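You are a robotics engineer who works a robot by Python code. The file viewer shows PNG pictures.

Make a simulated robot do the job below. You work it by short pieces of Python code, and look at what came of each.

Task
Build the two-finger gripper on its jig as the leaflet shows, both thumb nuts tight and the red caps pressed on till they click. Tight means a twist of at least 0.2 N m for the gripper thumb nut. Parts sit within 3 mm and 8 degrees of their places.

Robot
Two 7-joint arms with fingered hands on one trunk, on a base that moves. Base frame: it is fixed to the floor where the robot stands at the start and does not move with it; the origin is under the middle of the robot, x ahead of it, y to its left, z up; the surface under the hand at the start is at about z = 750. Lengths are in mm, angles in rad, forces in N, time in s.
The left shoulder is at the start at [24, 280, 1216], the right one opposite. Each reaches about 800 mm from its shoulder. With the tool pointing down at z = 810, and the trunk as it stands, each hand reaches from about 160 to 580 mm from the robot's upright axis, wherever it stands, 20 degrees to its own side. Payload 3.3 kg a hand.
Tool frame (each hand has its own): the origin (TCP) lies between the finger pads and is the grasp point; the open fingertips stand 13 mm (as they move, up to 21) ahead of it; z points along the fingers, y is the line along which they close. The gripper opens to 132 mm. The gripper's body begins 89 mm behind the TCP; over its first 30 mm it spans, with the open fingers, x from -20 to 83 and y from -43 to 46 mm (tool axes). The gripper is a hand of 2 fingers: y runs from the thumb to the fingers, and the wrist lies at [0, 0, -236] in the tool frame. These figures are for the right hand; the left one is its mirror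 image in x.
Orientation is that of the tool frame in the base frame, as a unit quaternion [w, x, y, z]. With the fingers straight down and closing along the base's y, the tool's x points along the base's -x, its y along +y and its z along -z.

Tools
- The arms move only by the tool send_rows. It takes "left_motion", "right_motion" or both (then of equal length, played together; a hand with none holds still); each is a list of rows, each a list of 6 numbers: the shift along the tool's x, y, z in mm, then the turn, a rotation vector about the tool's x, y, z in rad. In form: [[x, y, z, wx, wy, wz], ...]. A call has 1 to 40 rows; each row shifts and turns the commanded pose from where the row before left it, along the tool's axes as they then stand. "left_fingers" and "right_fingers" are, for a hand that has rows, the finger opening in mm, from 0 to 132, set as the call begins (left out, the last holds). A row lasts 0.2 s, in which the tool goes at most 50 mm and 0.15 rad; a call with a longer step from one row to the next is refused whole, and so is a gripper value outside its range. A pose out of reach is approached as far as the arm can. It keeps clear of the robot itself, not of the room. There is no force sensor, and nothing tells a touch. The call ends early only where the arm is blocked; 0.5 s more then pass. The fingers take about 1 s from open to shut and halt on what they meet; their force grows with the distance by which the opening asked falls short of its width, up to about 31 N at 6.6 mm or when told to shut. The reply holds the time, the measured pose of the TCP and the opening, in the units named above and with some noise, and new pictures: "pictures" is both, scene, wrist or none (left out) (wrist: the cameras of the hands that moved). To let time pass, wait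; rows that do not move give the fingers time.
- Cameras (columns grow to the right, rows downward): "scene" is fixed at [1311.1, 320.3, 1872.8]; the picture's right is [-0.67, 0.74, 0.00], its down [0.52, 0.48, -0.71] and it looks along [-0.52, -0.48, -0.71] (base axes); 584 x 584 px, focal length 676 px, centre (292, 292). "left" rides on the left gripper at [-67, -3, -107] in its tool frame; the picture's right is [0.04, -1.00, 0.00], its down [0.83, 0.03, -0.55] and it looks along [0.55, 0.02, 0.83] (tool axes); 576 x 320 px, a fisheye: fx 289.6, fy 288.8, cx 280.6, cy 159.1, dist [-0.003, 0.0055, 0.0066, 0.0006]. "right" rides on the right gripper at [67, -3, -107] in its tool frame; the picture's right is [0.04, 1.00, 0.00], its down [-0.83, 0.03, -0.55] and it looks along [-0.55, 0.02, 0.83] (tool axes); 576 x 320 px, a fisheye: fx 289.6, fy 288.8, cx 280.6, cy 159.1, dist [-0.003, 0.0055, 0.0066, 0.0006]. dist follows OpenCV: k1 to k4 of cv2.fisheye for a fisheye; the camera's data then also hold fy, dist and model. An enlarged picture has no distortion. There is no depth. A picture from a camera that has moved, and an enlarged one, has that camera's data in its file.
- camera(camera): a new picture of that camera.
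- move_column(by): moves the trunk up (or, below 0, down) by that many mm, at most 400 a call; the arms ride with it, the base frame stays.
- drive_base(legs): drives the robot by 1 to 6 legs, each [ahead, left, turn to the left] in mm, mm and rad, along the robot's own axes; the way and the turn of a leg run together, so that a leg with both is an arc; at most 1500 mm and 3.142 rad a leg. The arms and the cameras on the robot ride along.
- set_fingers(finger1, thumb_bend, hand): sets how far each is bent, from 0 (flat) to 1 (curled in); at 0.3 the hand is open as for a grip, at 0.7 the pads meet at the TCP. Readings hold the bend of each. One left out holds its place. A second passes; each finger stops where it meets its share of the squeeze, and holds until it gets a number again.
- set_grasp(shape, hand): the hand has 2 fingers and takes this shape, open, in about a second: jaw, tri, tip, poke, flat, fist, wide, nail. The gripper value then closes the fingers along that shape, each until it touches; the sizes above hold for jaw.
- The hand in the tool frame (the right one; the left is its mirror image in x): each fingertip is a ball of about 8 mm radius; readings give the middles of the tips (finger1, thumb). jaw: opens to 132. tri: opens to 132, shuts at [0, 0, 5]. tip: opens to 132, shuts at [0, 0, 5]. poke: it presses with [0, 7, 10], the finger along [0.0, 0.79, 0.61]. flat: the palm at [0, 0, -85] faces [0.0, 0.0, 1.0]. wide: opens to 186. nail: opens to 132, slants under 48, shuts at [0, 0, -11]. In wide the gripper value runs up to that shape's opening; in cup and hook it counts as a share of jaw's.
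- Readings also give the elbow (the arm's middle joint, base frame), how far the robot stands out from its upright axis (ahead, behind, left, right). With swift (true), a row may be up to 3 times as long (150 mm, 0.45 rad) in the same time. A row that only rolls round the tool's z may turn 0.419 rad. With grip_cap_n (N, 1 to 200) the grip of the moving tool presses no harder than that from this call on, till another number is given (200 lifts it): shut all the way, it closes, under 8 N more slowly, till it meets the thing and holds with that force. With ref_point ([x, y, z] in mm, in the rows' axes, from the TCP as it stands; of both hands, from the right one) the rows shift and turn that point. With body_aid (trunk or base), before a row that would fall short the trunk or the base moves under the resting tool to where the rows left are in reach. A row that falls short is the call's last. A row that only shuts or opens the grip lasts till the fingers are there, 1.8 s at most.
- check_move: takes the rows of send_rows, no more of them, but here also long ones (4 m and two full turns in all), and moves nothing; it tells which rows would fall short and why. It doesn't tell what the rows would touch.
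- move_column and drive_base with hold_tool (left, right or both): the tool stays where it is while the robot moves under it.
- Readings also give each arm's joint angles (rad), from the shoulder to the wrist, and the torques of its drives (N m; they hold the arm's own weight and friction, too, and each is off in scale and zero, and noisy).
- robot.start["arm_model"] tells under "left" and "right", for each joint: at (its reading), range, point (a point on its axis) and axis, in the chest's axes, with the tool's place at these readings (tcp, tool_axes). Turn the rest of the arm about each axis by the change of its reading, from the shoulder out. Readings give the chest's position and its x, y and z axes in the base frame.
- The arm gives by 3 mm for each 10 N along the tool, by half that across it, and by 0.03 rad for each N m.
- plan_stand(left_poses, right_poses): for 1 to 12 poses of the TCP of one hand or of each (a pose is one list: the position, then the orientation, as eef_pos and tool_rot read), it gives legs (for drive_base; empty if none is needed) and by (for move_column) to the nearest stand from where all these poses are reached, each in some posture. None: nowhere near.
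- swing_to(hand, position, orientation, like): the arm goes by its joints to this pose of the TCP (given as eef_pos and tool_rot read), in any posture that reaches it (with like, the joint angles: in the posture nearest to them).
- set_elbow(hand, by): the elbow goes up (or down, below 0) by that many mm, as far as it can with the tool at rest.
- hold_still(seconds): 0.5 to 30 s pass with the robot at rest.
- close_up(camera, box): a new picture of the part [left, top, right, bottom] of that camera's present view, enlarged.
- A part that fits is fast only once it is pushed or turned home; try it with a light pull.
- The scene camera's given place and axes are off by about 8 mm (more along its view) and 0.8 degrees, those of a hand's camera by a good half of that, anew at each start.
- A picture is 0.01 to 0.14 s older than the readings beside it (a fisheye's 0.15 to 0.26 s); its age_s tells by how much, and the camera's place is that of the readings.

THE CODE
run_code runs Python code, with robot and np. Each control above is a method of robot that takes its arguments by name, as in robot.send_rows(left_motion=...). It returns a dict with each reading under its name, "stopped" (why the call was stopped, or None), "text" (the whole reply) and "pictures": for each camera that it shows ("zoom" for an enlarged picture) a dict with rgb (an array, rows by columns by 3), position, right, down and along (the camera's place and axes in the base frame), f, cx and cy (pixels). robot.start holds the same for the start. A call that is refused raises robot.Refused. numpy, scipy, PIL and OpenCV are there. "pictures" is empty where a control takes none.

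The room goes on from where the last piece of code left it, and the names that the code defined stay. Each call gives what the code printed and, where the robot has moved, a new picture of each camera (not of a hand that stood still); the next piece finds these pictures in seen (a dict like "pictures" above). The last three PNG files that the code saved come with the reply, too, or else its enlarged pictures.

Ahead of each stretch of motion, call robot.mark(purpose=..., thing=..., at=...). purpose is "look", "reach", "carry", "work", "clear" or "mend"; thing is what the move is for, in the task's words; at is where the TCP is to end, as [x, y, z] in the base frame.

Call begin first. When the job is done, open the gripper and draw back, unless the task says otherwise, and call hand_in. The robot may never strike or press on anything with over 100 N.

Request:
begin()

```text
The code runs in /workdir/runs/start0.
time_s: 0.0
left_eef_pos: [408.5, 39.6, 1089.2]
left_tool_rot: [0.0, 0.0, 1.0, 0.001]
left_opening: 131.9
left_shape: jaw
left_bend: [0.3, 0.3]
left_fingertips: [[-0.1, 73.8, 4.8], [0.8, -75.5, 4.6]]
left_joint angles: [2.229, -0.197, -1.927, 1.094, -1.459, 0.77, -1.922]
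left_joint torques: [14.57, 2.72, 2.98, -4.4, 0.2, 0.05, -0.22]
left_elbow: [253.4, 196.8, 1377.8]
right_eef_pos: [423.4, -320.5, 1023.3]
right_tool_rot: [-0.001, 0.0, 1.0, 0.0]
right_opening: 132.1
right_shape: jaw
right_bend: [0.3, 0.3]
right_fingertips: [[0.5, 73.6, 4.9], [0.3, -74.0, 5.3]]
right_joint angles: [2.136, 0.63, -2.009, 1.595, -1.463, 0.426, 0.892]
right_joint torques: [13.92, -2.16, 4.9, -1.05, -0.12, -0.11, -0.04]
right_elbow: [243.8, -433.3, 1335.5]
trunk travel left (down, up): [-497.0, 264.0]
robot x, y, heading: [0.4, 0.3, 0.001]
stands out: [499.0, 280.0, 340.0, 507.0]
chest position: [8.4, -2.1, 1216.3]
chest axes: [[0.9997, 0.0, -0.0245], [0.0, 1.0, 0.0015], [0.0245, -0.0015, 0.9997]]
at 0 s; pictures: scene, right, left
```

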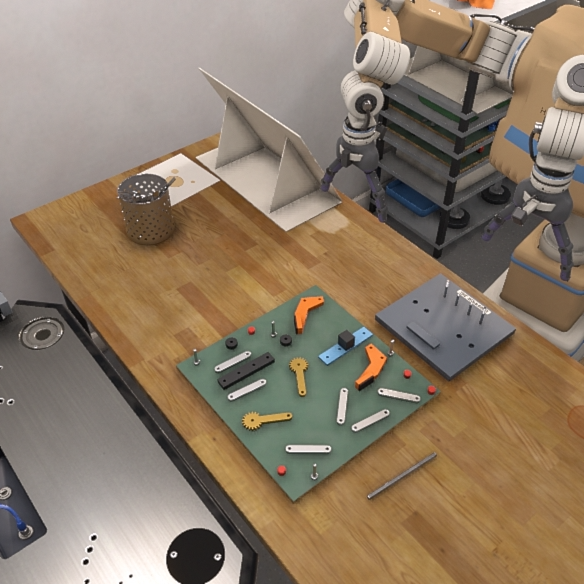

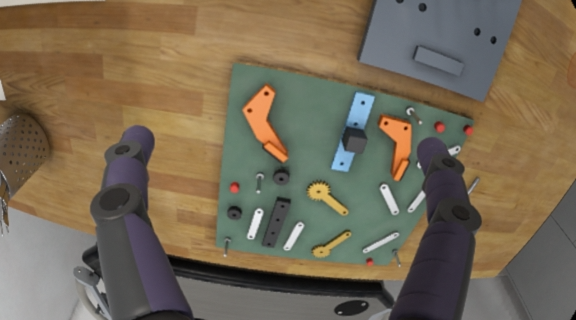

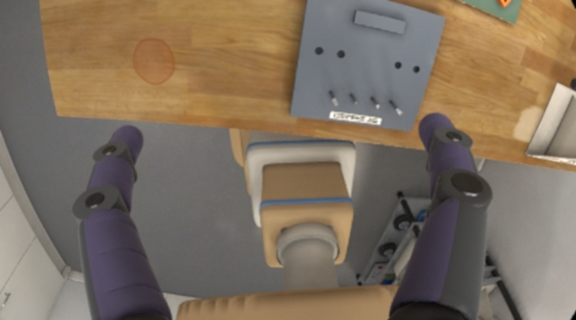

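```python
import numpy as np
from PIL import Image
print(robot.start.keys())
for k,v in robot.start['pictures'].items():
    print(k,{a:(b if a!='rgb' else b.shape) for a,b in v.items()})
print(robot.start['arm_model'])
def save(p,name):
    Image.fromarray(np.asarray(p['rgb']).astype(np.uint8)).save(name)
r=robot.close_up(camera='scene',box=[170,270,450,510]); print(r['text']); z1=r['pictures']['zoom']; print({a:(b if a!='rgb' else b.shape) for a,b in z1.items()})
r=robot.close_up(camera='scene',box=[365,255,525,395]); z2=r['pictures']['zoom']
r=robot.close_up(camera='scene',box=[110,50,350,260]); z3=r['pictures']['zoom']
```

```text
dict_keys(['stopped', 'text', 'time_s', 'left_eef_pos', 'left_tool_rot', 'left_opening', 'left_shape', 'left_bend', 'left_fingertips', 'left_joint angles', 'left_joint torques', 'left_elbow', 'right_eef_pos', 'right_tool_rot', 'right_opening', 'right_shape', 'right_bend', 'right_fingertips', 'right_joint angles', 'right_joint torques', 'right_elbow', 'trunk travel left (down, up)', 'robot x, y, heading', 'stands out', 'chest position', 'chest axes', 'pictures', 'arm_model'])
scene {'position': array([1311.1,  320.3, 1872.8]), 'right': array([-0.6738,  0.7389,  0.    ]), 'down': array([ 0.5234,  0.4773, -0.7058]), 'along': array([-0.5215, -0.4756, -0.7084]), 'f': 676.0, 'cx': 292.0, 'cy': 292.0, 'age_s': 0.111, 'rgb': (584, 584, 3)}
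right {'position': array([ 356.4, -322.9, 1133. ]), 'right': array([-4.060e-02,  9.992e-01, -2.000e-04]), 'down': array([0.8341, 0.034 , 0.5506]), 'along': array([ 0.5501,  0.0222, -0.8348]), 'f': 289.6, 'cx': 280.6, 'cy': 159.1, 'fy': 288.8, 'dist': array([-0.003 ,  0.0055,  0.0066,  0.0006]), 'model': 'fisheye', 'age_s': 0.219, 'rgb': (320, 576, 3)}
left {'position': array([ 475.8,   38.2, 1196.6]), 'right': array([-0.0421, -0.9991, -0.0024]), 'down': array([-0.8326,  0.0338,  0.5529]), 'along': array([-0.5523,  0.0254, -0.8332]), 'f': 289.6, 'cx': 280.6, 'cy': 159.1, 'fy': 288.8, 'dist': array([-0.003 ,  0.0055,  0.0066,  0.0006]), 'model': 'fisheye', 'age_s': 0.208, 'rgb': (320, 576, 3)}
{'left': {'at': [2.22913, -0.19809, -1.92719, 1.09345, -1.45892, 0.76934, -1.92213], 'range': [[-1.15192, 2.96706], [-0.40143, 2.56563], [-2.56563, 2.56563], [0.03491, 2.51327], [-1.46608, 1.46608], [-2.00713, 2.00713], [-3.00197, 3.00197]], 'point': [[15.1, 216.0, 0.6], [15.1, 282.1, 0.5], [82.6, 265.0, 53.2], [242.1, 199.0, 165.2], [343.2, 26.5, 172.2], [390.8, 43.4, 122.6], [392.3, 43.2, 67.6]], 'axis': [[0.0, -1.0, 0.0015], [-0.615, 0.0012, 0.7885], [-0.7731, 0.1958, -0.6033], [0.6305, 0.3409, -0.6973], [-0.6549, -0.2484, -0.7137], [-0.3435, 0.9391, -0.0116], [-0.0279, 0.0022, 0.9996]], 'slides': [False, False, False, False, False, False, False], 'tcp': [397.4, 42.8, -113.7], 'tool_axes': [[-0.9996, 0.0005, -0.0279], [0.0006, 1.0, -0.0021], [0.0279, -0.0022, -0.9996]]}, 'right': {'at': [2.13593, 0.63006, -2.00957, 1.59541, -1.46259, 0.42673, 0.89256], 'range': [[-1.15192, 2.96706], [-0.40143, 2.56563], [-2.56563, 2.56563], [0.03491, 2.51327], [-1.46608, 1.46608], [-2.00713, 2.00713], [-3.00197, 3.00197]], 'point': [[15.0, -212.3, 1.2], [15.0, -278.3, 1.3], [74.5, -329.7, 39.4], [232.4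, -429.0, 126.4], [383.1, -297.5, 122.4], [407.7, -316.0, 58.6], [409.2, -316.2, 3.7]], 'axis': [[0.0, -1.0, 0.0015], [0.5389, -0.0013, -0.8424], [0.6806, -0.5885, 0.4364], [-0.277, 0.3447, 0.8969], [0.6971, -0.5703, 0.4345], [0.6274, 0.7785, 0.0151], [0.0272, -0.0025, -0.9996]], 'slides': [False, False, False, False, False, False, False], 'tcp': [414.1, -316.6, -177.6], 'tool_axes': [[-0.9996, 0.0003, -0.0272], [0.0003, 1.0, -0.0025], [0.0272, -0.0025, -0.9996]]}}
2.09 times; it has an f, cx and cy of its own
{'position': array([1311.1,  320.3, 1872.8]), 'right': array([-0.6738,  0.7389,  0.    ]), 'down': array([ 0.5234,  0.4773, -0.7058]), 'along': array([-0.5215, -0.4756, -0.7084]), 'f': 1410.0, 'cx': 254.5, 'cy': 87.6, 'age_s': 0.111, 'rgb': (584, 584, 3)}
at 0 s; pictures: 002_zoom.png, 003_zoom.png, 004_zoom.png
```

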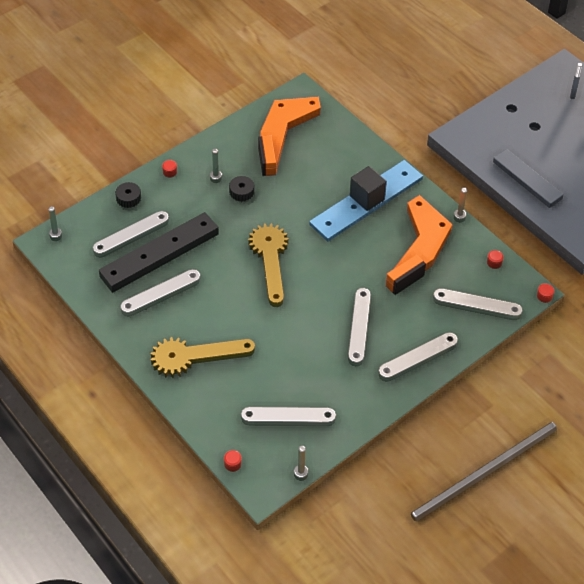

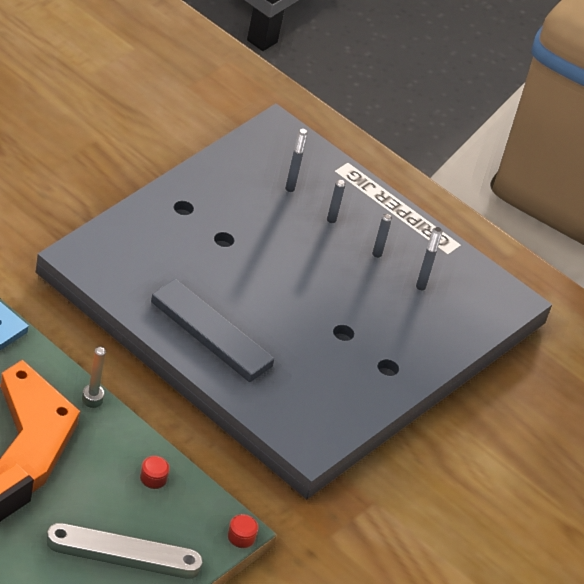

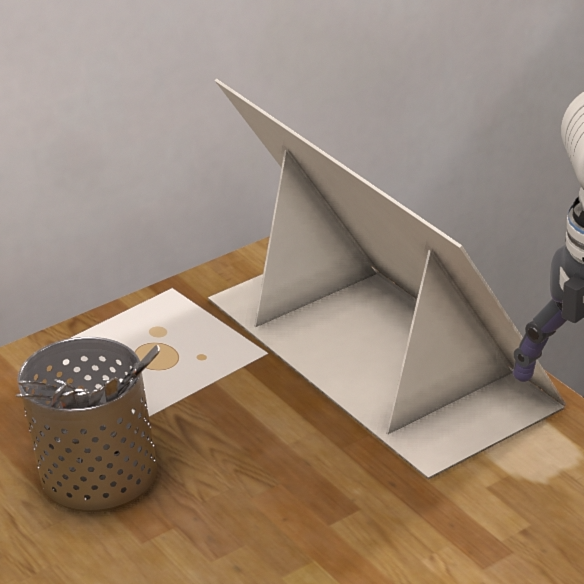

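```python
import cv2, time
from scipy.spatial.transform import Rotation as Rot
np.set_printoptions(precision=2,suppress=True,linewidth=160)
def ray(p,u,v):
    if p.get('model')=='fisheye':
        K=np.array([[p['f'],0,p['cx']],[0,p['fy'],p['cy']],[0,0,1.]])
        xd=(u-p['cx'])/p['f']; yd=(v-p['cy'])/p['fy']
        td=np.hypot(xd,yd); th=td; k=p['dist']
        for i in range(20):
            th=td/(1+k[0]*th**2+k[1]*th**4+k[2]*th**6+k[3]*th**8)
        s=np.sin(th)/td if td>1e-9 else 1
        d=xd*s*p['right']+yd*s*p['down']+np.cos(th)*p['along']
    else:
        d=(u-p['cx'])/p['f']*p['right']+(v-p['cy'])/p.get('fy',p['f'])*p['down']+p['along']
    return d/np.linalg.norm(d)
def hit(p,u,v,z):
    d=ray(p,u,v); t=(z-p['position'][2])/d[2]; return p['position']+t*d
def proj(p,X):
    X=np.asarray(X,float); d=X-p['position']
    x=d@p['right']; y=d@p['down']; z=d@p['along']
    if p.get('model')=='fisheye':
        r=np.hypot(x,y); th=np.arctan2(r,z); k=p['dist']
        td=th*(1+k[0]*th**2+k[1]*th**4+k[2]*th**6+k[3]*th**8)
        s=td/np.maximum(r,1e-9)
        return np.stack([p['cx']+p['f']*x*s,p['cy']+p['fy']*y*s],-1)
    return np.stack([p['cx']+p['f']*x/z,p['cy']+p.get('fy',p['f'])*y/z],-1)
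for n,uv in dict(a=(208,299),b=(429,474),c=(563,406)).items(): print(n,hit(z3,*uv,752))
for uv in [(14,242),(303,73),(561,296),(258,524)]: print('mat',hit(z1,*uv,753))
for uv in [(37,256),(275,104),(551,307),(309,481)]: print('jig',hit(z2,*uv,765))
print('holder',hit(z3,95,470,750))
# leaflet top corners: assume same y as base edges
for uv,y in [((216,80),hit(z3,208,299,752)[1]),((461,245),hit(z3,429,474,752)[1])]:
    d=ray(z3,*uv); t=(y-z3['position'][1])/d[1]; print(z3['position']+t*d)
r=robot.close_up(camera='right',box=[200,50,500,280]);
print({a:(b if a!='rgb' else b.shape) for a,b in r['pictures']['zoom'].items()})
r=robot.close_up(camera='left',box=[270,0,460,140]);
```

```text
a [  267.64 -1012.42   752.  ]
b [ 328.71 -595.54  752.  ]
c [ 142.43 -565.21  752.  ]
mat [ 813.32 -462.68  753.  ]
mat [ 432.47 -406.64  753.  ]
mat [497.33 -16.49 753.  ]
mat [874.73 -73.62 753.  ]
jig [ 424.23 -236.85  765.  ]
jig [ 211.96 -204.69  765.  ]
jig [249.48  16.88 765.  ]
jig [458.95 -18.12 765.  ]
holder [ 561.47 -864.15  750.  ]
[  220.51 -1012.42  1013.52]
[ 280.98 -595.54 1008.72]
{'position': array([ 356.4, -322.9, 1133. ]), 'right': array([-0.04,  1.  , -0.  ]), 'down': array([0.83, 0.03, 0.55]), 'along': array([ 0.55,  0.02, -0.83]), 'f': 434.5, 'cx': 132.0, 'cy': 274.2, 'age_s': 0.219, 'rgb': (576, 576, 3)}
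at 0 s; pictures: 005_zoom.png, 006_zoom.png
```

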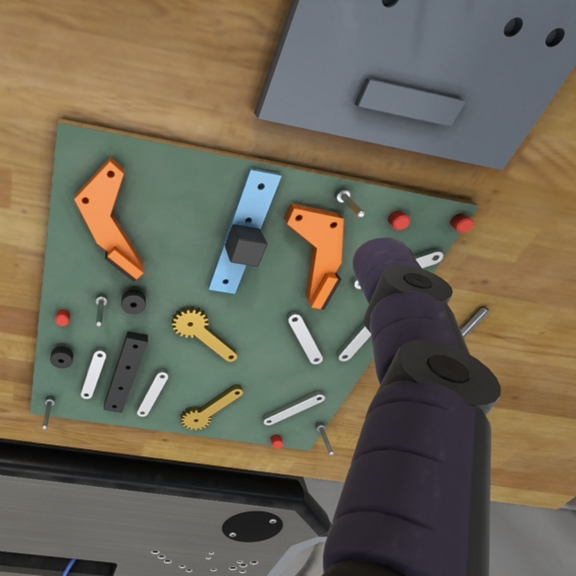

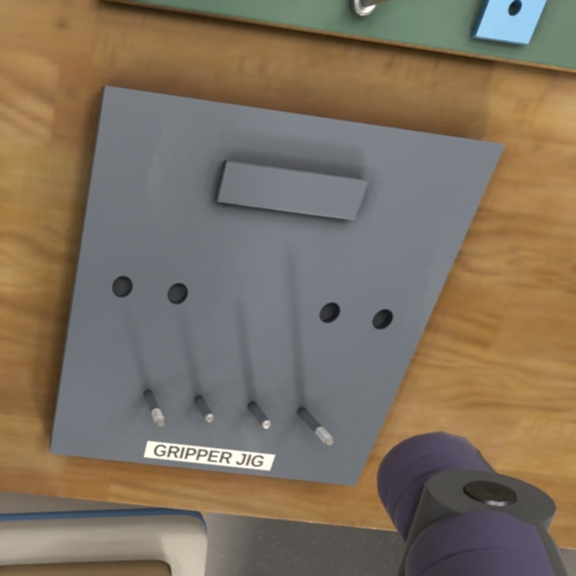

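```python
S=robot.start['pictures']['scene']
r=robot.close_up(camera='scene',box=[330,0,584,270]); z4=r['pictures']['zoom']
print(hit(S,437,253,0), hit(S,500,205,0))
foot=hit(S,437,253,0)
for z in [300,600,800,900,1000,1100,1200]:
    print(z,proj(S,[foot[0],foot[1],z]))
r=robot.close_up(camera='left',box=[330,100,576,320]);
L0=robot.start['pictures']['left']
print(hit(L0,401,193,0),hit(L0,360,283,0))
```

```text
[-641.76 -646.41    0.  ] [-1103.37  -618.8      0.  ]
300 [448.86 194.62]
600 [462.87 125.77]
800 [473.69  72.62]
900 [479.62  43.43]
1000 [485.96  12.27]
1100 [492.75 -21.06]
1200 [500.02 -56.82]
[-580.57 -609.12    0.  ] [-1519.52  -502.24     0.  ]
at 0 s; pictures: 007_zoom.png, 008_zoom.png
```

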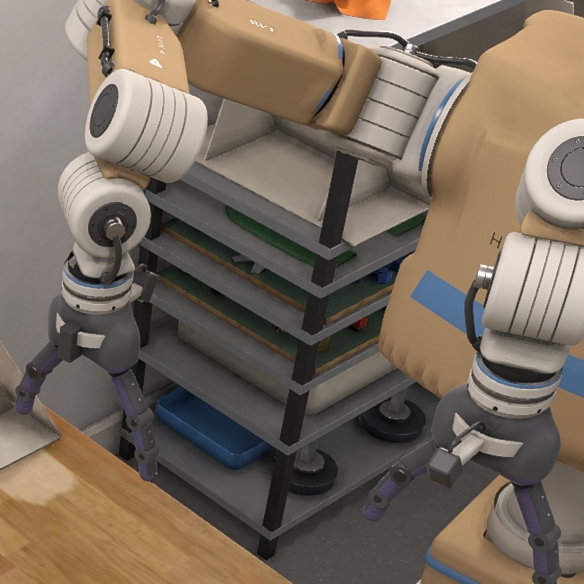

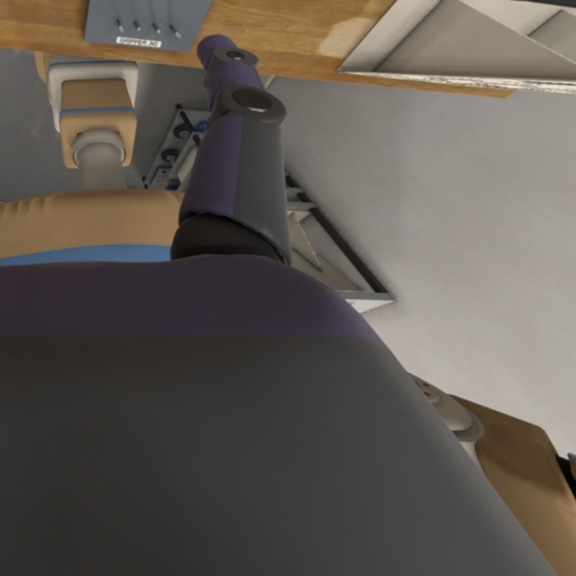

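```python
from scipy.spatial.transform import Slerp
def q2R(q): return Rot.from_quat([q[1],q[2],q[3],q[0]]).as_matrix()
def R2q(R):
    x,y,z,w=Rot.from_matrix(R).as_quat(); return [float(w),float(x),float(y),float(z)]
RD=np.diag([-1.,1,-1])
def Rz(a): return Rot.from_euler('z',a,degrees=True).as_matrix()
def Ry(a): return Rot.from_euler('y',a,degrees=True).as_matrix()
def Rx(a): return Rot.from_euler('x',a,degrees=True).as_matrix()
last=dict(robot.start)
cmd={h:(np.array(last[h+'_eef_pos'],float),q2R(last[h+'_tool_rot'])) for h in ('left','right')}
def rows_from(P0,poses):
    p,R=P0; rows=[]
    for (p1,R1) in poses:
        rows.append([float(x) for x in list(R.T@(np.asarray(p1,float)-p))+list(Rot.from_matrix(R.T@R1).as_rotvec())])
        p,R=np.asarray(p1,float),R1
    return rows
def seg(P0,P1,v=40,w=0.12,n=None,ease=False):
    p0,R0=P0;p1,R1=P1;p1=np.asarray(p1,float)
    rv=Rot.from_matrix(R0.T@R1).as_rotvec()
    if n is None: n=max(1,int(np.ceil(max(np.linalg.norm(p1-p0)/v,np.linalg.norm(rv)/w)-1e-6)))
    return [(p0+(p1-p0)*s,R0@Rot.from_rotvec(rv*s).as_matrix()) for s in np.arange(1,n+1)/n]
tgt=(np.array([70,-730,1100.]),Rz(-10)@RD)
ps=seg(cmd['right'],([300,-480,1110],Rz(-4)@RD))
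ps+=seg(ps[-1],tgt)
r=robot.check_move(right_motion=rows_from(cmd['right'],ps)); print(r['text'])
# predicted view
def campose(h,p,R):
    s=1 if h=='right' else -1
    c=dict(robot.start['pictures'][h]); c.pop('rgb')
    p0=np.array(robot.start[h+'_eef_pos']);R0=q2R(robot.start[h+'_tool_rot'])
    M=R@R0.T
    c['position']=p+M@(c['position']-p0)
    for k in('right','down','along'): c[k]=M@c[k]
    return c
c=campose('right',*tgt)
print(proj(c,[[142,-565,752],[82,-982,752],[220,-1012,1013],[281,-595,1009]]))
```

```text
right hand would fall short: row 5, 6, 7, 8, 9, 10, 11, 12, 13, 14, 15 (row 5: joint 3, 5 at its end (1 is at the shoulder); short by 13.0 mm and 0.0 rad; another posture of the arm reaches the last pose; with body_aid the robot looks for a place from which the rows are in reach)
right fingertips at the last pose, as now bent (base frame): [[81.0, -655.0, 1097.0], [55.0, -801.0, 1097.0]]
[[384.11  66.29]
 [137.56  67.95]
 [ 80.24 238.19]
 [415.79 246.35]]
at 0 s; pictures: scene
```

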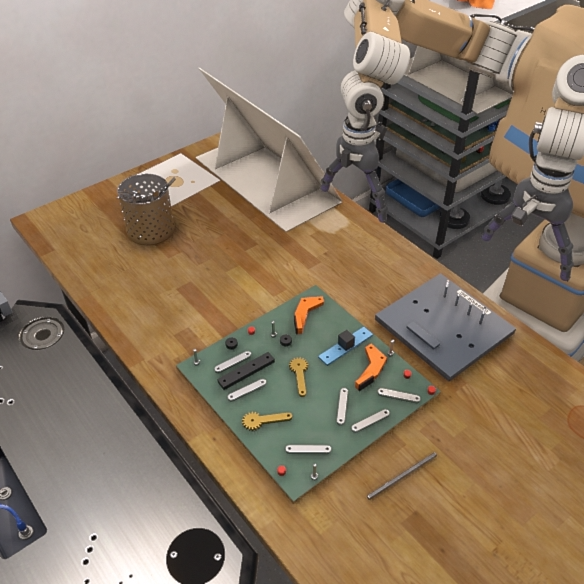

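```python
from scipy.optimize import least_squares
AM=robot.start['arm_model']
def chest(rd=None):
    rd=rd or last
    return np.array(rd['chest position'],float),np.array(rd['chest axes'],float).T
def fk(h,q,ch=None,full=False):
    m=AM[h]; cp,cR=ch or chest()
    R=np.eye(3); t=np.zeros(3); pts=[]
    for i in range(7):
        a=np.array(m['axis'][i]);a=a/np.linalg.norm(a);p=np.array(m['point'][i])
        pts.append(cp+cR@(R@p+t))
        Ri=cv2.Rodrigues(a*(q[i]-m['at'][i]))[0]
        t=R@(p-Ri@p)+t; R=R@Ri
    P=cp+cR@(R@np.array(m['tcp'])+t); RR=cR@R@np.array(m['tool_axes']).T
    return (P,RR,pts) if full else (P,RR)
for h in('left','right'):
    print(fk(h,last[h+'_joint angles'],full=True))
def ik(h,P,R,q0,ch=None,margin=0.05,wq=0.3):
    rg=np.array(AM[h]['range']); lo=rg[:,0]+margin; hi=rg[:,1]-margin
    q0=np.clip(q0,lo+1e-3,hi-1e-3)
    def f(q):
        p,r=fk(h,q,ch)
        return np.r_[p-P,300*cv2.Rodrigues(R.T@r)[0].ravel(),wq*(q-q0)]
    s=least_squares(f,q0,bounds=(lo,hi),max_nfev=60)
    return s.x,np.linalg.norm(s.fun[:3]),np.linalg.norm(s.fun[3:6])/300
corners=np.array([[142,-565,752],[82,-982,752],[220,-1012,1013],[281,-595,1009.]])
q0=np.array(last['right_joint angles'])
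for P in ([70,-700,1080],[60,-650,1050],[40,-680,1000],[80,-620,1080]):
  for yaw in (-10,-30,-50):
    for roll in (0,-20,-35):
        R=Rx(roll)@Rz(yaw)@RD
        q,e,a=ik('right',np.array(P,float),R,q0)
        print(P,yaw,roll,q,round(e,1),round(a,2),proj(campose('right',np.array(P,float),R),corners).round().astype(int).tolist())
```

```text
(array([ 402.79,   41.06, 1093.01]), array([[-1., -0.,  0.],
       [-0.,  1., -0.],
       [-0., -0., -1.]]), [array([  23.51,  213.9 , 1216.85]), array([  23.51,  280.  , 1216.85]), array([  92.3 ,  262.91, 1267.86]), array([ 254.56,  196.96, 1375.85]), array([ 355.87,   24.49, 1380.15]), array([ 402.22,   41.46, 1329.4 ]), array([ 402.31,   41.31, 1274.38])])
(array([ 418.26, -318.48, 1028.32]), array([[-1., -0.,  0.],
       [ 0.,  1., -0.],
       [-0., -0., -1.]]), [array([  23.42, -214.4 , 1216.81]), array([  23.43, -280.4 , 1216.81]), array([  83.84, -331.85, 1253.37]), array([ 243.82, -431.27, 1336.36]), array([ 394.39, -299.77, 1329.01]), array([ 417.44, -318.17, 1264.6 ]), array([ 417.64, -318.3 , 1209.68])])
[70, -700, 1080] -10 0 [ 0.49  2.28 -0.9   1.36 -1.42  0.67 -0.45] 0.0 0.0 [[371, 71], [119, 75], [59, 249], [397, 264]]
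[70, -700, 1080] -10 -20 [ 0.86  2.37 -0.89  1.89 -1.42  0.17 -0.08] 0.0 0.0 [[447, 81], [198, 48], [111, 197], [422, 290]]
[70, -700, 1080] -10 -35 [ 0.94  2.41 -0.92  2.21 -1.41 -0.14  0.18] 0.0 0.0 [[506, 98], [258, 35], [155, 168], [434, 315]]
[70, -700, 1080] -30 0 [ 0.49  2.28 -0.9   1.36 -1.42  0.67 -0.1 ] 0.0 0.0 [[380, 40], [145, 122], [133, 295], [459, 226]]
[70, -700, 1080] -30 -20 [ 0.86  2.37 -0.89  1.89 -1.42  0.17  0.27] 0.0 0.0 [[457, 24], [211, 73], [170, 235], [490, 247]]
[70, -700, 1080] -30 -35 [ 0.94  2.41 -0.92  2.21 -1.41 -0.14  0.52] 0.0 0.0 [[520, 21], [263, 42], [204, 197], [508, 271]]
[70, -700, 1080] -50 0 [ 0.49  2.28 -0.9   1.36 -1.42  0.67  0.25] 0.0 0.0 [[377, 6], [184, 156], [212, 321], [510, 169]]
[70, -700, 1080] -50 -20 [ 0.86  2.37 -0.89  1.89 -1.42  0.17  0.62] 0.0 0.0 [[445, -37], [231, 92], [235, 256], [547, 183]]
[70, -700, 1080] -50 -35 [ 0.94  2.4  -0.92  2.21 -1.41 -0.14  0.87] 0.0 0.0 [[505, -64], [270, 47], [259, 211], [572, 204]]
[60, -650, 1050] -10 0 [ 0.74  1.55 -2.52  0.08 -1.42  1.96 -1.26] 138.2 0.22 [[344, 85], [90, 93], [32, 268], [358, 298]]
[60, -650, 1050] -10 -20 [ 0.98  2.42 -0.96  2.19 -1.42  0.11  0.13] 0.0 0.0 [[416, 91], [169, 61], [84, 209], [372, 313]]
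[60, -650, 1050] -10 -35 [ 0.78  2.52 -1.01  2.46 -1.2  -0.2   0.4 ] 2.9 0.01 [[471, 105], [229, 45], [129, 175], [377, 327]]
[60, -650, 1050] -30 0 [ 2.56  0.94 -2.52  2.46 -1.42  0.41  1.75] 273.5 0.32 [[358, 62], [124, 146], [112, 318], [427, 270]]
[60, -650, 1050] -30 -20 [ 0.97  2.42 -0.96  2.19 -1.41  0.11  0.48] 0.0 0.0 [[429, 45], [188, 94], [148, 252], [444, 283]]
[60, -650, 1050] -30 -35 [ 0.78  2.52 -1.01  2.46 -1.2  -0.2   0.75] 2.9 0.01 [[487, 40], [239, 60], [182, 210], [452, 297]]
[60, -650, 1050] -50 0 [ 0.78  2.34 -0.98  1.74 -1.42  0.51  0.48] 0.0 0.0 [[364, 36], [171, 184], [198, 347], [490, 225]]
[60, -650, 1050] -50 -20 [ 0.98  2.42 -0.96  2.19 -1.42  0.11  0.83] 0.0 0.0 [[425, -6], [216, 118], [220, 277], [509, 234]]
[60, -650, 1050] -50 -35 [ 0.78  2.52 -1.01  2.46 -1.2  -0.2   1.1 ] 2.9 0.01 [[479, -32], [254, 71], [243, 229], [521, 246]]
[40, -680, 1000] -10 0 [ 0.95  2.23 -1.18  1.6  -1.42  0.37 -0.36] 0.0 0.0 [[373, 109], [92, 112], [37, 309], [392, 340]]
[40, -680, 1000] -10 -20 [ 1.18  2.36 -1.22  2.08 -1.39 -0.06 -0.04] 0.0 0.0 [[440, 121], [166, 80], [79, 245], [389, 366]]
[40, -680, 1000] -10 -35 [ 1.24  2.38 -1.31  2.35 -1.42 -0.42  0.19] 0.0 0.0 [[490, 140], [223, 63], [118, 208], [380, 385]]
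[40, -680, 1000] -30 0 [ 0.95  2.23 -1.18  1.6  -1.42  0.37 -0.01] 0.0 0.0 [[392, 76], [130, 163], [125, 354], [471, 307]]
[40, -680, 1000] -30 -20 [ 1.18  2.36 -1.22  2.08 -1.39 -0.06  0.31] 0.0 0.0 [[461, 67], [190, 112], [151, 287], [473, 334]]
[40, -680, 1000] -30 -35 [ 1.24  2.39 -1.31  2.35 -1.41 -0.42  0.54] 0.0 0.0 [[517, 71], [238, 79], [180, 243], [467, 356]]
[40, -680, 1000] -50 0 [ 0.95  2.23 -1.18  1.6  -1.42  0.37  0.34] 0.0 0.0 [[400, 38], [180, 199], [216, 378], [544, 252]]
[40, -680, 1000] -50 -20 [ 1.2   2.36 -1.22  2.07 -1.42 -0.07  0.65] 0.0 0.0 [[463, 6], [222, 134], [230, 309], [552, 282]]
[40, -680, 1000] -50 -35 [ 1.19  2.4  -1.31  2.35 -1.36 -0.42  0.89] 0.0 0.0 [[519, -12], [258, 89], [247, 261], [550, 308]]
[80, -620, 1080] -10 0 [ 2.87  0.85 -2.52  2.46 -1.42  0.68  1.36] 246.6 0.27 [[321, 69], [84, 80], [23, 241], [328, 269]]
[80, -620, 1080] -10 -20 [ 2.75  0.63 -2.52  2.46 -1.42  0.62  1.48] 230.8 0.22 [[396, 71], [165, 49], [82, 184], [350, 276]]
[80, -620, 1080] -10 -35 [ 2.62  0.45 -2.52  2.46 -1.42  0.58  1.63] 222.8 0.23 [[453, 80], [227, 33], [131, 152], [365, 285]]
[80, -620, 1080] -30 0 [ 2.87  0.85 -2.52  2.46 -1.42  0.68  1.71] 246.6 0.27 [[331, 54], [115, 136], [99, 296], [390, 249]]
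[80, -620, 1080] -30 -20 [ 2.75  0.63 -2.52  2.46 -1.42  0.62  1.83] 230.8 0.22 [[403, 31], [181, 83], [141, 231], [414, 251]]
[80, -620, 1080] -30 -35 [ 2.62  0.45 -2.52  2.46 -1.42  0.58  1.98] 222.8 0.23 [[461, 21], [234, 49], [179, 189], [430, 257]]
[80, -620, 1080] -50 0 [ 2.87  0.85 -2.52  2.46 -1.42  0.68  2.06] 246.6 0.27 [[336, 36], [161, 178], [182, 330], [447, 213]]
[80, -620, 1080] -50 -20 [ 2.75  0.63 -2.52  2.46 -1.42  0.62  2.18] 230.8 0.22 [[395, -10], [207, 110], [208, 259], [470, 208]]
[80, -620, 1080] -50 -35 [ 2.62  0.45 -2.52  2.46 -1.42  0.58  2.33] 222.8 0.23 [[447, -41], [246, 62], [234, 209], [488, 210]]
at 0 s; pictures: none, as the robot has not moved
```

```python
rough=dict(pinA=(55,235),pinB=(216,177),pinC=(460,214),pinD=(301,472),capA=(170,166),capB=(495,256),capC=(545,290),capD=(233,458),
 nutA=(128,191),nutB=(242,185),blue=(367,200),black=(159,250),gearA=(271,262),gearB=(205,351),fingA=(278,125),fingB=(428,240),
 l1=(131,232),l2=(160,290),l3=(359,325),l4=(418,355),l5=(478,302),l6=(288,414))
for k,uv in rough.items():
    P=hit(z1,*uv,760)
    out=[]
    for h in('left','right'):
        try:
            r=robot.plan_stand(**{h+'_poses':[list(map(float,P))+R2q(RD)]})
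            out.append(r['text'].replace('\n',' ')[:150])
        except Exception as e: out.append(str(e)[:150])
    print(k,P,out)
for uv in [(262,265),(400,393),(584,530)]: print(hit(z2,*uv,750))
print(hit(L0,57,116,750),hit(L0,230,127,750),hit(L0,380,145,750),hit(L0,560,168,750))
```

```text
pinA [ 782.65 -434.08  760.  ] ['legs: [[75.0, -300.0, 0.0], [0.0, 0.0, -1.571]] by: -200.0', 'legs: [[75.0, -225.0, 0.0], [0.0, 0.0, 1.047]] by: -200.0']
pinB [ 616.79 -367.51  760.  ] ['legs: [[75.0, -375.0, 0.0], [0.0, 0.0, -0.524]] by: -200.0', 'legs: [[75.0, 0.0, 0.0], [0.0, 0.0, 0.262]] by: -200.0']
pinC [ 485.11 -148.55  760.  ] ['legs: [[75.0, -75.0, 0.0], [0.0, 0.0, -0.262]] by: -200.0', 'legs: [[75.0, 75.0, 0.0]] by: 0.0']
pinD [815.7  -76.37 760.  ] ['legs: [[75.0, 0.0, 0.0], [0.0, 0.0, -1.571]] by: -200.0', 'legs: [[150.0, 150.0, 0.0], [0.0, 0.0, 1.047]] by: -200.0']
capA [ 638.31 -413.99  760.  ] ['legs: [[75.0, -225.0, 0.0], [0.0, 0.0, -1.047]] by: -200.0', 'legs: [[75.0, -150.0, 0.0], [0.0, 0.0, 0.262]] by: -200.0']
capB [505.42 -90.4  760.  ] ['legs: [[75.0, -150.0, 0.0]] by: -200.0', 'legs: [[75.0, 75.0, 0.0]] by: -100.0']
capC [506.87 -29.94 760.  ] ['legs: [[75.0, -75.0, 0.0]] by: -200.0', 'legs: [[75.0, 75.0, 0.0]] by: -100.0']
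capD [ 845.8  -129.75  760.  ] ['legs: [[150.0, 150.0, 0.0], [0.0, 0.0, -1.571]] by: -200.0', 'legs: [[150.0, 150.0, 0.0], [0.0, 0.0, 1.047]] by: -200.0']
nutA [ 692.36 -421.74  760.  ] ['legs: [[75.0, -300.0, 0.0], [0.0, 0.0, -1.047]] by: -200.0', 'legs: [[75.0, -150.0, 0.0], [0.0, 0.0, 0.524]] by: -200.0']
nutB [ 606.56 -339.86  760.  ] ['legs: [[75.0, -300.0, 0.0], [0.0, 0.0, -0.524]] by: -200.0', 'legs: [[75.0, 0.0, 0.0], [0.0, 0.0, 0.262]] by: -100.0']
blue [ 534.65 -230.66  760.  ] ['legs: [[75.0, -225.0, 0.0], [0.0, 0.0, -0.262]] by: -200.0', 'legs: [[75.0, 0.0, 0.0]] by: -100.0']
black [ 725.48 -342.95  760.  ] ['legs: [[75.0, -225.0, 0.0], [0.0, 0.0, -1.047]] by: -200.0', 'legs: [[75.0, -75.0, 0.0], [0.0, 0.0, 1.047]] by: -200.0']
gearA [ 661.28 -250.18  760.  ] ['legs: [[75.0, -300.0, 0.0], [0.0, 0.0, -0.524]] by: -200.0', 'legs: [[75.0, 0.0, 0.0], [0.0, 0.0, 0.524]] by: -100.0']
gearB [ 781.26 -225.84  760.  ] ['legs: [[75.0, -225.0, 0.0], [0.0, 0.0, -1.047]] by: -200.0', 'legs: [[75.0, -75.0, 0.0], [0.0, 0.0, 1.047]] by: -200.0']
fingA [ 517.05 -369.34  760.  ] ['legs: [[75.0, -225.0, 0.0], [0.0, 0.0, -0.524]] by: -200.0', 'legs: [[75.0, 0.0, 0.0]] by: -100.0']
fingB [ 534.18 -152.07  760.  ] ['legs: [[75.0, -150.0, 0.0], [0.0, 0.0, -0.262]] by: -200.0', 'legs: [[75.0, 75.0, 0.0]] by: -100.0']
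l1 [ 728.27 -380.21  760.  ] ['legs: [[75.0, -300.0, 0.0], [0.0, 0.0, -1.047]] by: -200.0', 'legs: [[75.0, -75.0, 0.0], [0.0, 0.0, 1.047]] by: -200.0']
l2 [ 759.71 -307.22  760.  ] ['legs: [[75.0, -300.0, 0.0], [0.0, 0.0, -1.047]] by: -200.0', 'legs: [[75.0, -75.0, 0.0], [0.0, 0.0, 1.047]] by: -200.0']
l3 [ 660.94 -137.71  760.  ] ['legs: [[75.0, 0.0, 0.0], [0.0, 0.0, -1.047]] by: -100.0', 'legs: [[75.0, 0.0, 0.0], [0.0, 0.0, 0.524]] by: -100.0']
l4 [650.   -75.28 760.  ] ['legs: [[0.0, 0.0, -1.047]] by: -100.0', 'legs: [[75.0, 0.0, 0.0], [0.0, 0.0, 0.524]] by: -100.0']
l5 [562.54 -69.72 760.  ] ['legs: [[75.0, -75.0, 0.0], [0.0, 0.0, -0.262]] by: -200.0', 'legs: [[75.0, 0.0, 0.0], [0.0, 0.0, 0.262]] by: -100.0']
l6 [ 779.65 -123.34  760.  ] ['legs: [[75.0, 0.0, 0.0], [0.0, 0.0, -1.571]] by: -100.0', 'legs: [[150.0, 150.0, 0.0], [0.0, 0.0, 0.524]] by: -200.0']
[ 324.45 -136.85  750.  ]
[355.93 -19.01 750.  ]
[372.76 110.37 750.  ]
[307.24 515.03 750.  ] [250.82 137.34 750.  ] [ 203.87 -134.69  750.  ] [ 118.08 -728.9   750.  ]
at 0 s; pictures: scene
```

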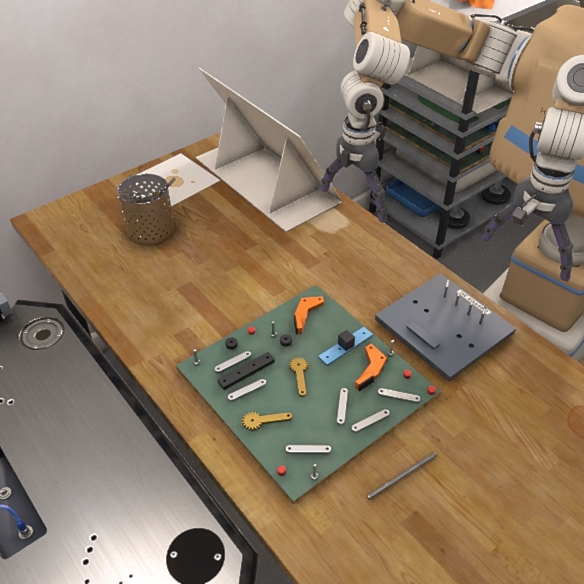

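```python
ctr=corners.mean(0); nrm=np.cross(corners[1]-corners[0],corners[3]-corners[0]); nrm/=np.linalg.norm(nrm); nrm*=np.sign(nrm[2]); print(ctr,nrm)
def viewcost(q,ch,inc):
    P,R=fk('right',q,ch); c=campose('right',P,R); uv=proj(c,corners)
    d=c['position']-ctr; ang=np.degrees(np.arccos(d@nrm/np.linalg.norm(d)))
    res=[max(0,ang-inc)*1.0]
    for u,v in uv: res+=[max(0,160-u)*.2,max(0,u-410)*.2,max(0,20-v)*.2,max(0,v-300)*.2]
    res.append(max(0,130-(P-ctr)@nrm)*.2)
    return np.r_[res,(q-q0)*np.array([2,2,2,2,1,1,.7])]
rg=np.array(AM['right']['range'])
for up in (0,100,200):
  ch=(chest()[0]+[0,0,up],chest()[1])
  for inc in (35,45,52):
    s=least_squares(viewcost,np.clip(q0,rg[:,0]+.06,rg[:,1]-.06),bounds=(rg[:,0]+.05,rg[:,1]-.05),args=(ch,inc))
    P,R,pts=fk('right',s.x,ch,True); c=campose('right',P,R)
    print(up,inc,round(s.cost,1),s.x,P,R[:,2],R[:,0],pts[3],proj(c,corners).round().astype(int).tolist())
```

```text
[ 181.25 -788.5   881.5 ] [-0.87  0.12  0.48]
0 35 32.5 [ 2.92 -0.35 -0.04  1.85 -1.42  1.96  2.95] [-122.3  -272.69 1309.8 ] [ 0.12 -0.66 -0.74] [-0.93 -0.34  0.15] [  62.31 -179.14 1488.57] [[305, 101], [227, 18], [147, 53], [211, 152]]
0 45 9.6 [ 2.92 -0.26 -0.56  1.97 -1.13  1.96  2.75] [ -84.33 -216.81 1270.55] [ 0.09 -0.74 -0.66] [-0.95 -0.26  0.16] [  67.67 -191.84 1492.17] [[313, 96], [240, 20], [159, 52], [214, 144]]
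0 52 5.7 [ 2.92  0.31 -1.31  2.46 -1.02  1.96  2.32] [  14.56 -293.3  1241.57] [-0.26 -0.73 -0.64] [-0.96  0.11  0.27] [  85.76 -342.73 1495.83] [[339, 148], [240, 92], [160, 133], [238, 219]]
100 35 24.8 [ 2.92 -0.35  0.18  1.74 -1.42  1.96  2.95] [-132.98 -305.23 1442.36] [ 0.09 -0.61 -0.78] [-0.82 -0.49  0.29] [  63.38 -186.29 1590.98] [[297, 110], [236, 19], [157, 35], [211, 142]]
100 45 8.6 [ 2.92 -0.09 -0.65  2.01 -1.09  1.96  2.69] [ -69.88 -218.45 1373.49] [ 0.06 -0.67 -0.74] [-0.96 -0.25  0.14] [  71.54 -236.67 1602.11] [[313, 86], [233, 20], [160, 54], [228, 135]]
100 52 5.0 [ 2.92  0.52 -1.19  2.   -1.42  1.96  2.75] [ -16.62 -202.81 1416.21] [-0.42 -0.07 -0.91] [-0.72  0.63  0.29] [  77.73 -402.98 1576.91] [[278, 201], [184, 230], [160, 300], [266, 290]]
200 35 46.2 [ 0.74 -0.35 -2.52  2.46 -1.42  0.38  2.82] [-108.77 -402.14 1147.76] [-0.3  -0.93 -0.23] [-0.75  0.08  0.65] [ 183.62 -164.53 1201.1 ] [[311, 305], [261, 177], [159, 171], [157, 314]]
200 45 7.8 [ 0.9  -0.31 -2.52  2.46 -1.42  0.41  2.65] [ -69.47 -408.75 1140.98] [-0.29 -0.93 -0.22] [-0.74  0.07  0.67] [ 217.58 -175.41 1224.71] [[320, 295], [269, 166], [165, 155], [160, 300]]
200 52 4.7 [ 1.33 -0.05 -2.52  2.46 -1.42  0.38  2.21] [  20.96 -430.88 1131.55] [-0.39 -0.88 -0.28] [-0.76  0.13  0.64] [ 297.67 -249.87 1319.42] [[355, 270], [270, 154], [160, 152], [182, 300]]
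at 0 s; pictures: none, as the robot has not moved
```

```python
from scipy.interpolate import CubicSpline, PchipInterpolator
from scipy.spatial.transform import RotationSpline
def spline(P0,wps,v=40,w=0.12):
    pts=[np.asarray(P0[0],float)]+[np.asarray(a,float) for a,b in wps]; Rs=[P0[1]]+[b for a,b in wps]
    d=[max(np.linalg.norm(pts[i+1]-pts[i])/v,Rot.from_matrix(Rs[i].T@Rs[i+1]).magnitude()/w,1e-3) for i in range(len(pts)-1)]
    t=np.r_[0,np.cumsum(d)]
    f=PchipInterpolator(t,np.array(pts)); sl=Slerp(t,Rot.from_matrix(Rs))
    n=int(np.ceil(t[-1]))
    while True:
        ts=np.linspace(0,t[-1],n+1)[1:]; ts[-1]=t[-1]
        out=[(f(s),sl(s).as_matrix()) for s in ts]
        rw=np.array(rows_from(P0,out))
        if np.linalg.norm(rw[:,:3],axis=1).max()<49 and np.linalg.norm(rw[:,3:],axis=1).max()<0.147: return out
        n+=1
Rv=Rx(-18)@Rz(-10)@RD
ps=spline(cmd['right'],[([430,-470,1100],Ry(-12)@Rx(-12)@RD),([300,-690,1135],Ry(-10)@Rx(-22)@Rz(-6)@RD),([60,-745,1100],Rv)])
r=robot.check_move(right_motion=rows_from(cmd['right'],ps)); print(r['text'])
print(len(ps),proj(campose('right',*ps[-1]),corners))
print(min(np.linalg.norm(p+R@[0,s*75,5]-(corners[3]+t*(corners[2]-corners[3]))) for p,R in ps for s in(-1,1) for t in np.linspace(0,1,30)))
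```

```text
right hand would fall short: row 7, 8, 9, 10, 11, 12, 13, 14, 15, 16, 17 (row 7: joint 3, 5 at its end (1 is at the shoulder); short by 24.0 mm and 0.017 rad; another posture of the arm reaches the last pose; with body_aid the robot looks for a place from which the rows are in reach)
right fingertips at the last pose, as now bent (base frame): [[71.0, -676.0, 1074.0], [45.0, -814.0, 1119.0]]
17 [[463.19  83.13]
 [217.07  50.01]
 [136.03 202.76]
 [454.4  278.72]]
94.03930818913807
at 0 s; pictures: scene
```

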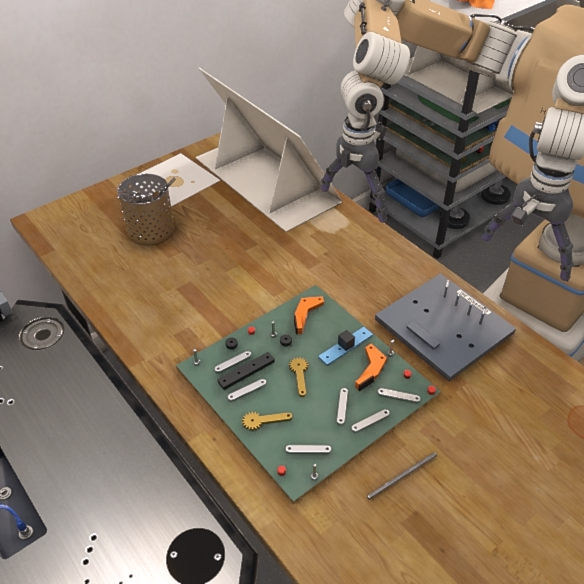

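```python
def clear_leaf(poses):
    g=[corners[0]+a*(corners[1]-corners[0])+b*(corners[3]-corners[0]) for a in np.linspace(0,1,15) for b in np.linspace(0,1,12)]
    g=np.array(g)
    return min(np.linalg.norm(g-(p+R@[0,s*75,5]),axis=1).min() for p,R in poses for s in(-1,1))
for P,R in [([60,-745,1100],Rx(-10)@Rz(-10)@RD),([50,-700,1100],Rx(-12)@Rz(-12)@RD),([60,-700,1130],Rx(-12)@Rz(-12)@RD)]:
    P=np.array(P,float)
    q1,e,a=ik('right',P,R,np.array([0.86,2.37,-0.89,1.89,-1.42,0.17,-0.08]))
    path=[fk('right',q0+(q1-q0)*s) for s in np.linspace(0,1,11)]
    print(q1,e,a,clear_leaf(path),proj(campose('right',P,R),corners).round().tolist())
    for p,r in path: print('  ',p,r[:,2])
    off=cmd['right'][0]-path[0][0]
    ps=spline(cmd['right'],[(p+off,r) for p,r in path[1:]])
    print(robot.check_move(right_motion=rows_from(cmd['right'],ps))['text'])
```

```text
[ 0.55  2.28 -0.87  1.3  -1.41  0.5  -0.49] 5.1822492211837626e-05 0.0 17.652635001452293 [[432.0, 77.0], [185.0, 58.0], [116.0, 219.0], [442.0, 264.0]]
   [ 418.26 -318.48 1028.32] [ 0. -0. -1.]
   [ 401.81 -330.08  991.57] [-0.06  0.17 -0.98]
   [ 382.16 -353.22  959.99] [-0.09  0.31 -0.95]
   [ 357.39 -388.07  933.13] [-0.08  0.41 -0.91]
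   [ 325.36 -433.56  912.37] [-0.03  0.46 -0.89]
   [ 284.88 -487.42  900.79] [ 0.02  0.46 -0.89]
   [ 236.6  -546.33  902.55] [ 0.06  0.41 -0.91]
   [ 183.66 -606.16  921.82] [ 0.09  0.31 -0.95]
   [ 131.6  -662.32  961.46] [ 0.09  0.17 -0.98]
   [  87.75 -710.08 1021.85] [ 0.05  0.01 -1.  ]
   [  60. -745. 1100.] [ 0.   -0.17 -0.98]
every row is in reach
right fingertips at the last pose, as now bent (base frame): [[76.0, -674.0, 1079.0], [50.0, -818.0, 1104.0]]
[ 0.74  2.41 -0.89  1.67 -1.42  0.41 -0.25] 0.00014815848999732599 0.0 11.33563963318378 [[415.0, 79.0], [176.0, 68.0], [109.0, 221.0], [415.0, 270.0]]
   [ 418.26 -318.48 1028.32] [ 0. -0. -1.]
   [ 398.99 -331.21  995.36] [-0.05  0.16 -0.99]
   [ 377.47 -353.42  968.25] [-0.07  0.29 -0.96]
   [ 352.09 -385.45  946.29] [-0.05  0.38 -0.92]
   [ 320.93 -426.49  930.18] [-0.01  0.42 -0.91]
   [ 282.61 -474.59  922.06] [ 0.04  0.42 -0.91]
   [ 237.13 -526.86  925.08] [ 0.09  0.37 -0.92]
   [ 186.41 -579.62  942.66] [ 0.11  0.27 -0.96]
   [ 134.41 -628.8   977.46] [ 0.1   0.14 -0.99]
   [  86.77 -670.21 1030.42] [ 0.06 -0.03 -1.  ]
   [  50. -700. 1100.] [ 0.   -0.21 -0.98]
every row is in reach
right fingertips at the last pose, as now bent (base frame): [[68.0, -630.0, 1077.0], [38.0, -772.0, 1107.0]]
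[ 0.62  2.45 -0.82  1.6  -1.42  0.51 -0.27] 0.0009849860784796383 0.0 17.078137951870723 [[412.0, 67.0], [182.0, 59.0], [117.0, 203.0], [414.0, 246.0]]
   [ 418.26 -318.48 1028.32] [ 0. -0. -1.]
   [ 397.23 -329.56  993.32] [-0.06  0.17 -0.98]
   [ 374.09 -351.34  965.19] [-0.08  0.31 -0.95]
   [ 347.12 -384.19  942.99] [-0.06  0.41 -0.91]
   [ 314.21 -427.02  927.52] [-0.02  0.46 -0.89]
   [ 274.04 -477.45  921.32] [ 0.04  0.46 -0.89]
   [ 227.11 -531.93  928.03] [ 0.09  0.4  -0.91]
   [ 176.31 -586.11  951.25] [ 0.11  0.3  -0.95]
   [ 126.86 -635.23  993.31] [ 0.11  0.15 -0.98]
   [  85.65 -674.59 1054.05] [ 0.06 -0.02 -1.  ]
   [  60. -700. 1130.] [ 0.   -0.21 -0.98]
every row is in reach
right fingertips at the last pose, as now bent (base frame): [[78.0, -630.0, 1107.0], [47.0, -772.0, 1137.0]]
at 0 s; pictures: scene
```

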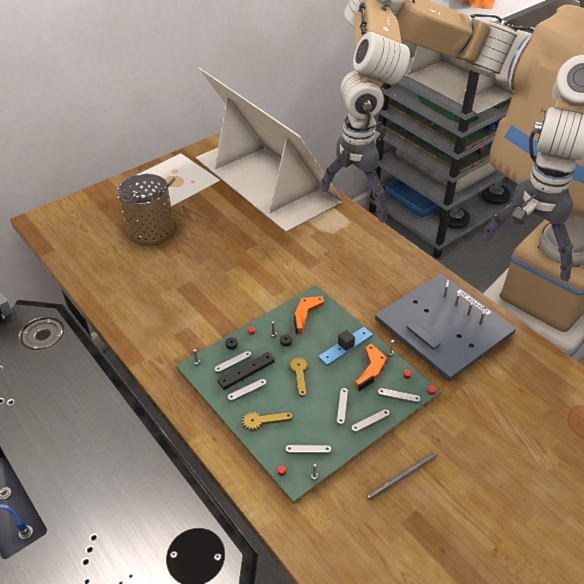

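```python
def upd(r):
    global last
    last=dict(last); last.update({k:v for k,v in r.items() if k not in('pictures',)})
    return r
def meas(h,rd=None):
    rd=rd or last
    return np.array(rd[h+'_eef_pos'],float),q2R(rd[h+'_tool_rot'])
robot.mark(purpose='look',thing='leaflet',at=[60,-735,1130])
r=upd(robot.move_column(by=170)); print(r['text'])
for h in cmd: cmd[h]=meas(h)
q0=np.array(last['right_joint angles'])
for wps in [[([380,-470,1120],Rx(4)@RD),([250,-650,1110],Rx(0)@Rz(-5)@RD),([60,-745,1130],Rx(-8)@Rz(-10)@RD)],
            [([340,-460,1110],Rx(15)@RD),([200,-630,1100],Rx(10)@Rz(-5)@RD),([60,-745,1130],Rx(-8)@Rz(-10)@RD)]]:
    ps=spline(cmd['right'],wps)
    print(robot.check_move(right_motion=rows_from(cmd['right'],ps))['text'],clear_leaf(ps),proj(campose('right',*ps[-1]),corners))
```

```text
time_s: 2.6
left_eef_pos: [408.8, 39.5, 1257.9]
left_tool_rot: [0.0, 0.0, 1.0, 0.001]
left_opening: 131.9
left_shape: jaw
left_bend: [0.3, 0.3]
left_fingertips: [[-0.1, 73.8, 4.8], [0.8, -75.5, 4.6]]
left_joint angles: [2.297, -0.211, -2.105, 1.18, -1.211, 0.908, -1.78]
left_joint torques: [14.33, 3.71, 2.48, -4.78, 0.14, 0.07, -0.24]
left_elbow: [236.9, 195.6, 1563.3]
right_eef_pos: [423.2, -320.4, 1193.8]
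right_tool_rot: [-0.001, 0.0, 1.0, 0.001]
right_opening: 132.1
right_shape: jaw
right_bend: [0.3, 0.3]
right_fingertips: [[0.5, 73.6, 4.9], [0.3, -74.0, 5.3]]
right_joint angles: [2.108, 0.62, -2.011, 1.571, -1.463, 0.428, 0.878]
right_joint torques: [14.38, -2.1, 5.13, -0.71, -0.21, -0.07, 0.01]
right_elbow: [242.5, -431.2, 1503.7]
trunk travel left (down, up): [-667.0, 94.0]
robot x, y, heading: [0.4, 0.3, 0.001]
stands out: [500.0, 280.0, 340.0, 505.0]
chest position: [6.3, -2.9, 1385.4]
chest axes: [[1.0, 0.0, -0.0055], [0.0, 1.0, 0.0016], [0.0055, -0.0016, 1.0]]
right hand would fall short: row 10, 11, 12, 13, 14, 15, 16 (row 10: joint 3, 5 at its end (1 is at the shoulder); short by 37.0 mm and 0.017 rad; another posture of the arm reaches the last pose; with body_aid the robot looks for a place from which the rows are in reach)
right fingertips at the last pose, as now bent (base frame): [[71.0, -672.0, 1117.0], [45.0, -816.0, 1137.0]] 96.20568497450543 [[418.57  69.93]
 [184.71  56.34]
 [121.2  209.19]
 [433.85 242.29]]
right hand would fall short: row 8, 9, 10, 11, 12, 13, 14, 15 (row 8: joint 3, 5 at its end (1 is at the shoulder); short by 28.0 mm and 0.017 rad; another posture of the arm reaches the last pose; with body_aid the robot looks for a place from which the rows are in reach)
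right fingertips at the last pose, as now bent (base frame): [[71.0, -672.0, 1117.0], [45.0, -816.0, 1137.0]] 73.5822712501218 [[418.57  69.93]
 [184.71  56.34]
 [121.2  209.19]
 [433.85 242.29]]
at 3 s; pictures: scene, right, left
```

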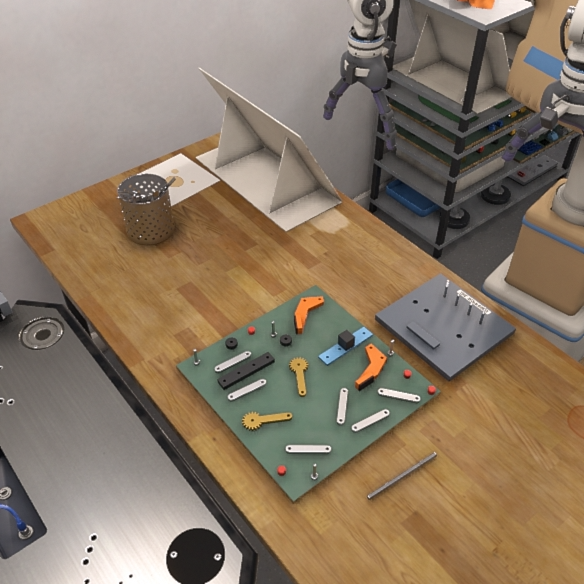

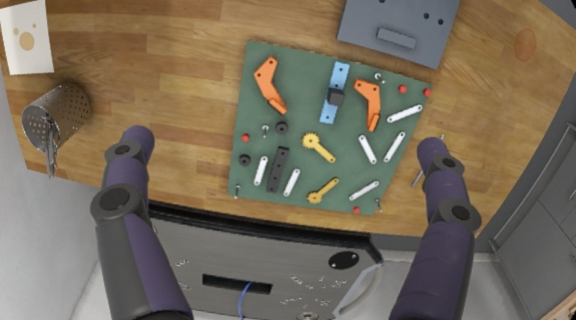

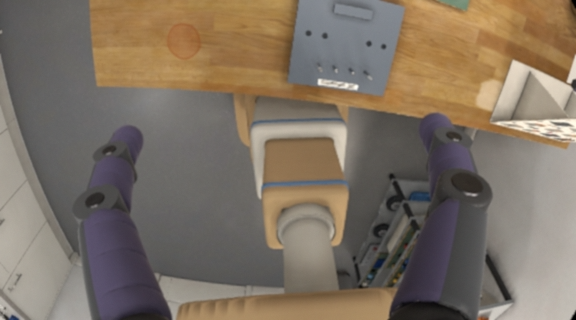

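```python
import pickle
LOG=[]   # stored pictures for calibration
def keep(tag,p,h=None):
    d=dict(p); d['tag']=tag
    if h: d['tcp']=meas(h); d['hand']=h
    LOG.append(d); return d
zR1=keep('R1',robot.close_up(camera='right',box=[220,0,470,230])['pictures']['zoom'],'right')
zL1=keep('L1',robot.close_up(camera='left',box=[280,0,410,105])['pictures']['zoom'],'left')
for P,R in [([50,-740,1150],Rx(-5)@Rz(-10)@RD),([50,-720,1170],Rx(-8)@Rz(-10)@RD)]:
    P=np.array(P,float)
    q1,e,a=ik('right',P,R,np.array([0.86,2.37,-0.89,1.89,-1.42,0.17,-0.08]))
    path=[fk('right',q0+(q1-q0)*s) for s in np.linspace(0,1,11)]
    print(q1,e,a,clear_leaf(path),proj(campose('right',P,R),corners).round().tolist())
    for p,r in path: print('  ',p,r[:,2])
    off=cmd['right'][0]-path[0][0]
    ps=spline(cmd['right'],[(p+off,r) for p,r in path[1:]])
    print(robot.check_move(right_motion=rows_from(cmd['right'],ps))['text'],clear_leaf(ps))
```

```text
[ 0.83  2.11 -1.21  1.36 -1.29  0.34 -0.44] 0.00013217591469858082 0.0 24.632135474498106 [[401.0, 71.0], [176.0, 63.0], [120.0, 211.0], [419.0, 232.0]]
   [ 419.12 -319.06 1196.01] [ 0. -0. -1.]
   [ 407.67 -334.79 1161.99] [-0.04  0.13 -0.99]
   [ 392.59 -358.58 1130.72] [-0.06  0.25 -0.97]
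   [ 372.47 -390.7  1102.23] [-0.05  0.33 -0.94]
   [ 345.73 -430.74 1077.51] [-0.03  0.37 -0.93]
   [ 311.13 -477.66 1058.5 ] [ 0.01  0.38 -0.92]
   [ 268.24 -529.8  1047.95] [ 0.04  0.35 -0.93]
   [ 217.81 -584.91 1049.07] [ 0.07  0.29 -0.96]
   [ 162.01 -640.33 1065.  ] [ 0.07  0.19 -0.98]
   [ 104.47 -693.06 1098.22] [ 0.05  0.06 -1.  ]
   [  50. -740. 1150.] [-0.   -0.09 -1.  ]
every row is in reach
right fingertips at the last pose, as now bent (base frame): [[65.0, -668.0, 1138.0], [40.0, -813.0, 1151.0]] 13.20500864359013
[ 0.87  2.22 -1.17  1.58 -1.3   0.27 -0.32] 0.0013928407901747215 0.0 37.38503640863997 [[400.0, 69.0], [184.0, 58.0], [125.0, 196.0], [409.0, 226.0]]
   [ 419.12 -319.06 1196.01] [ 0. -0. -1.]
   [ 405.25 -335.33 1162.83] [-0.04  0.13 -0.99]
   [ 388.09 -358.95 1133.12] [-0.05  0.24 -0.97]
   [ 366.41 -390.26 1106.84] [-0.04  0.32 -0.95]
   [ 338.76 -428.97 1084.8 ] [-0.01  0.36 -0.93]
   [ 303.97 -474.08 1068.73] [ 0.02  0.36 -0.93]
   [ 261.57 -523.94 1061.13] [ 0.06  0.33 -0.94]
   [ 212.26 -576.31 1064.93] [ 0.08  0.25 -0.96]
   [ 158.07 -628.48 1083.04] [ 0.08  0.15 -0.99]
   [ 102.44 -677.42 1117.71] [ 0.05  0.01 -1.  ]
   [  50. -720. 1170.] [ 0.   -0.14 -0.99]
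every row is in reach
right fingertips at the last pose, as now bent (base frame): [[65.0, -648.0, 1155.0], [39.0, -792.0, 1175.0]] 34.4531790473219
at 3 s; pictures: scene, 066_zoom.png, 067_zoom.png
```

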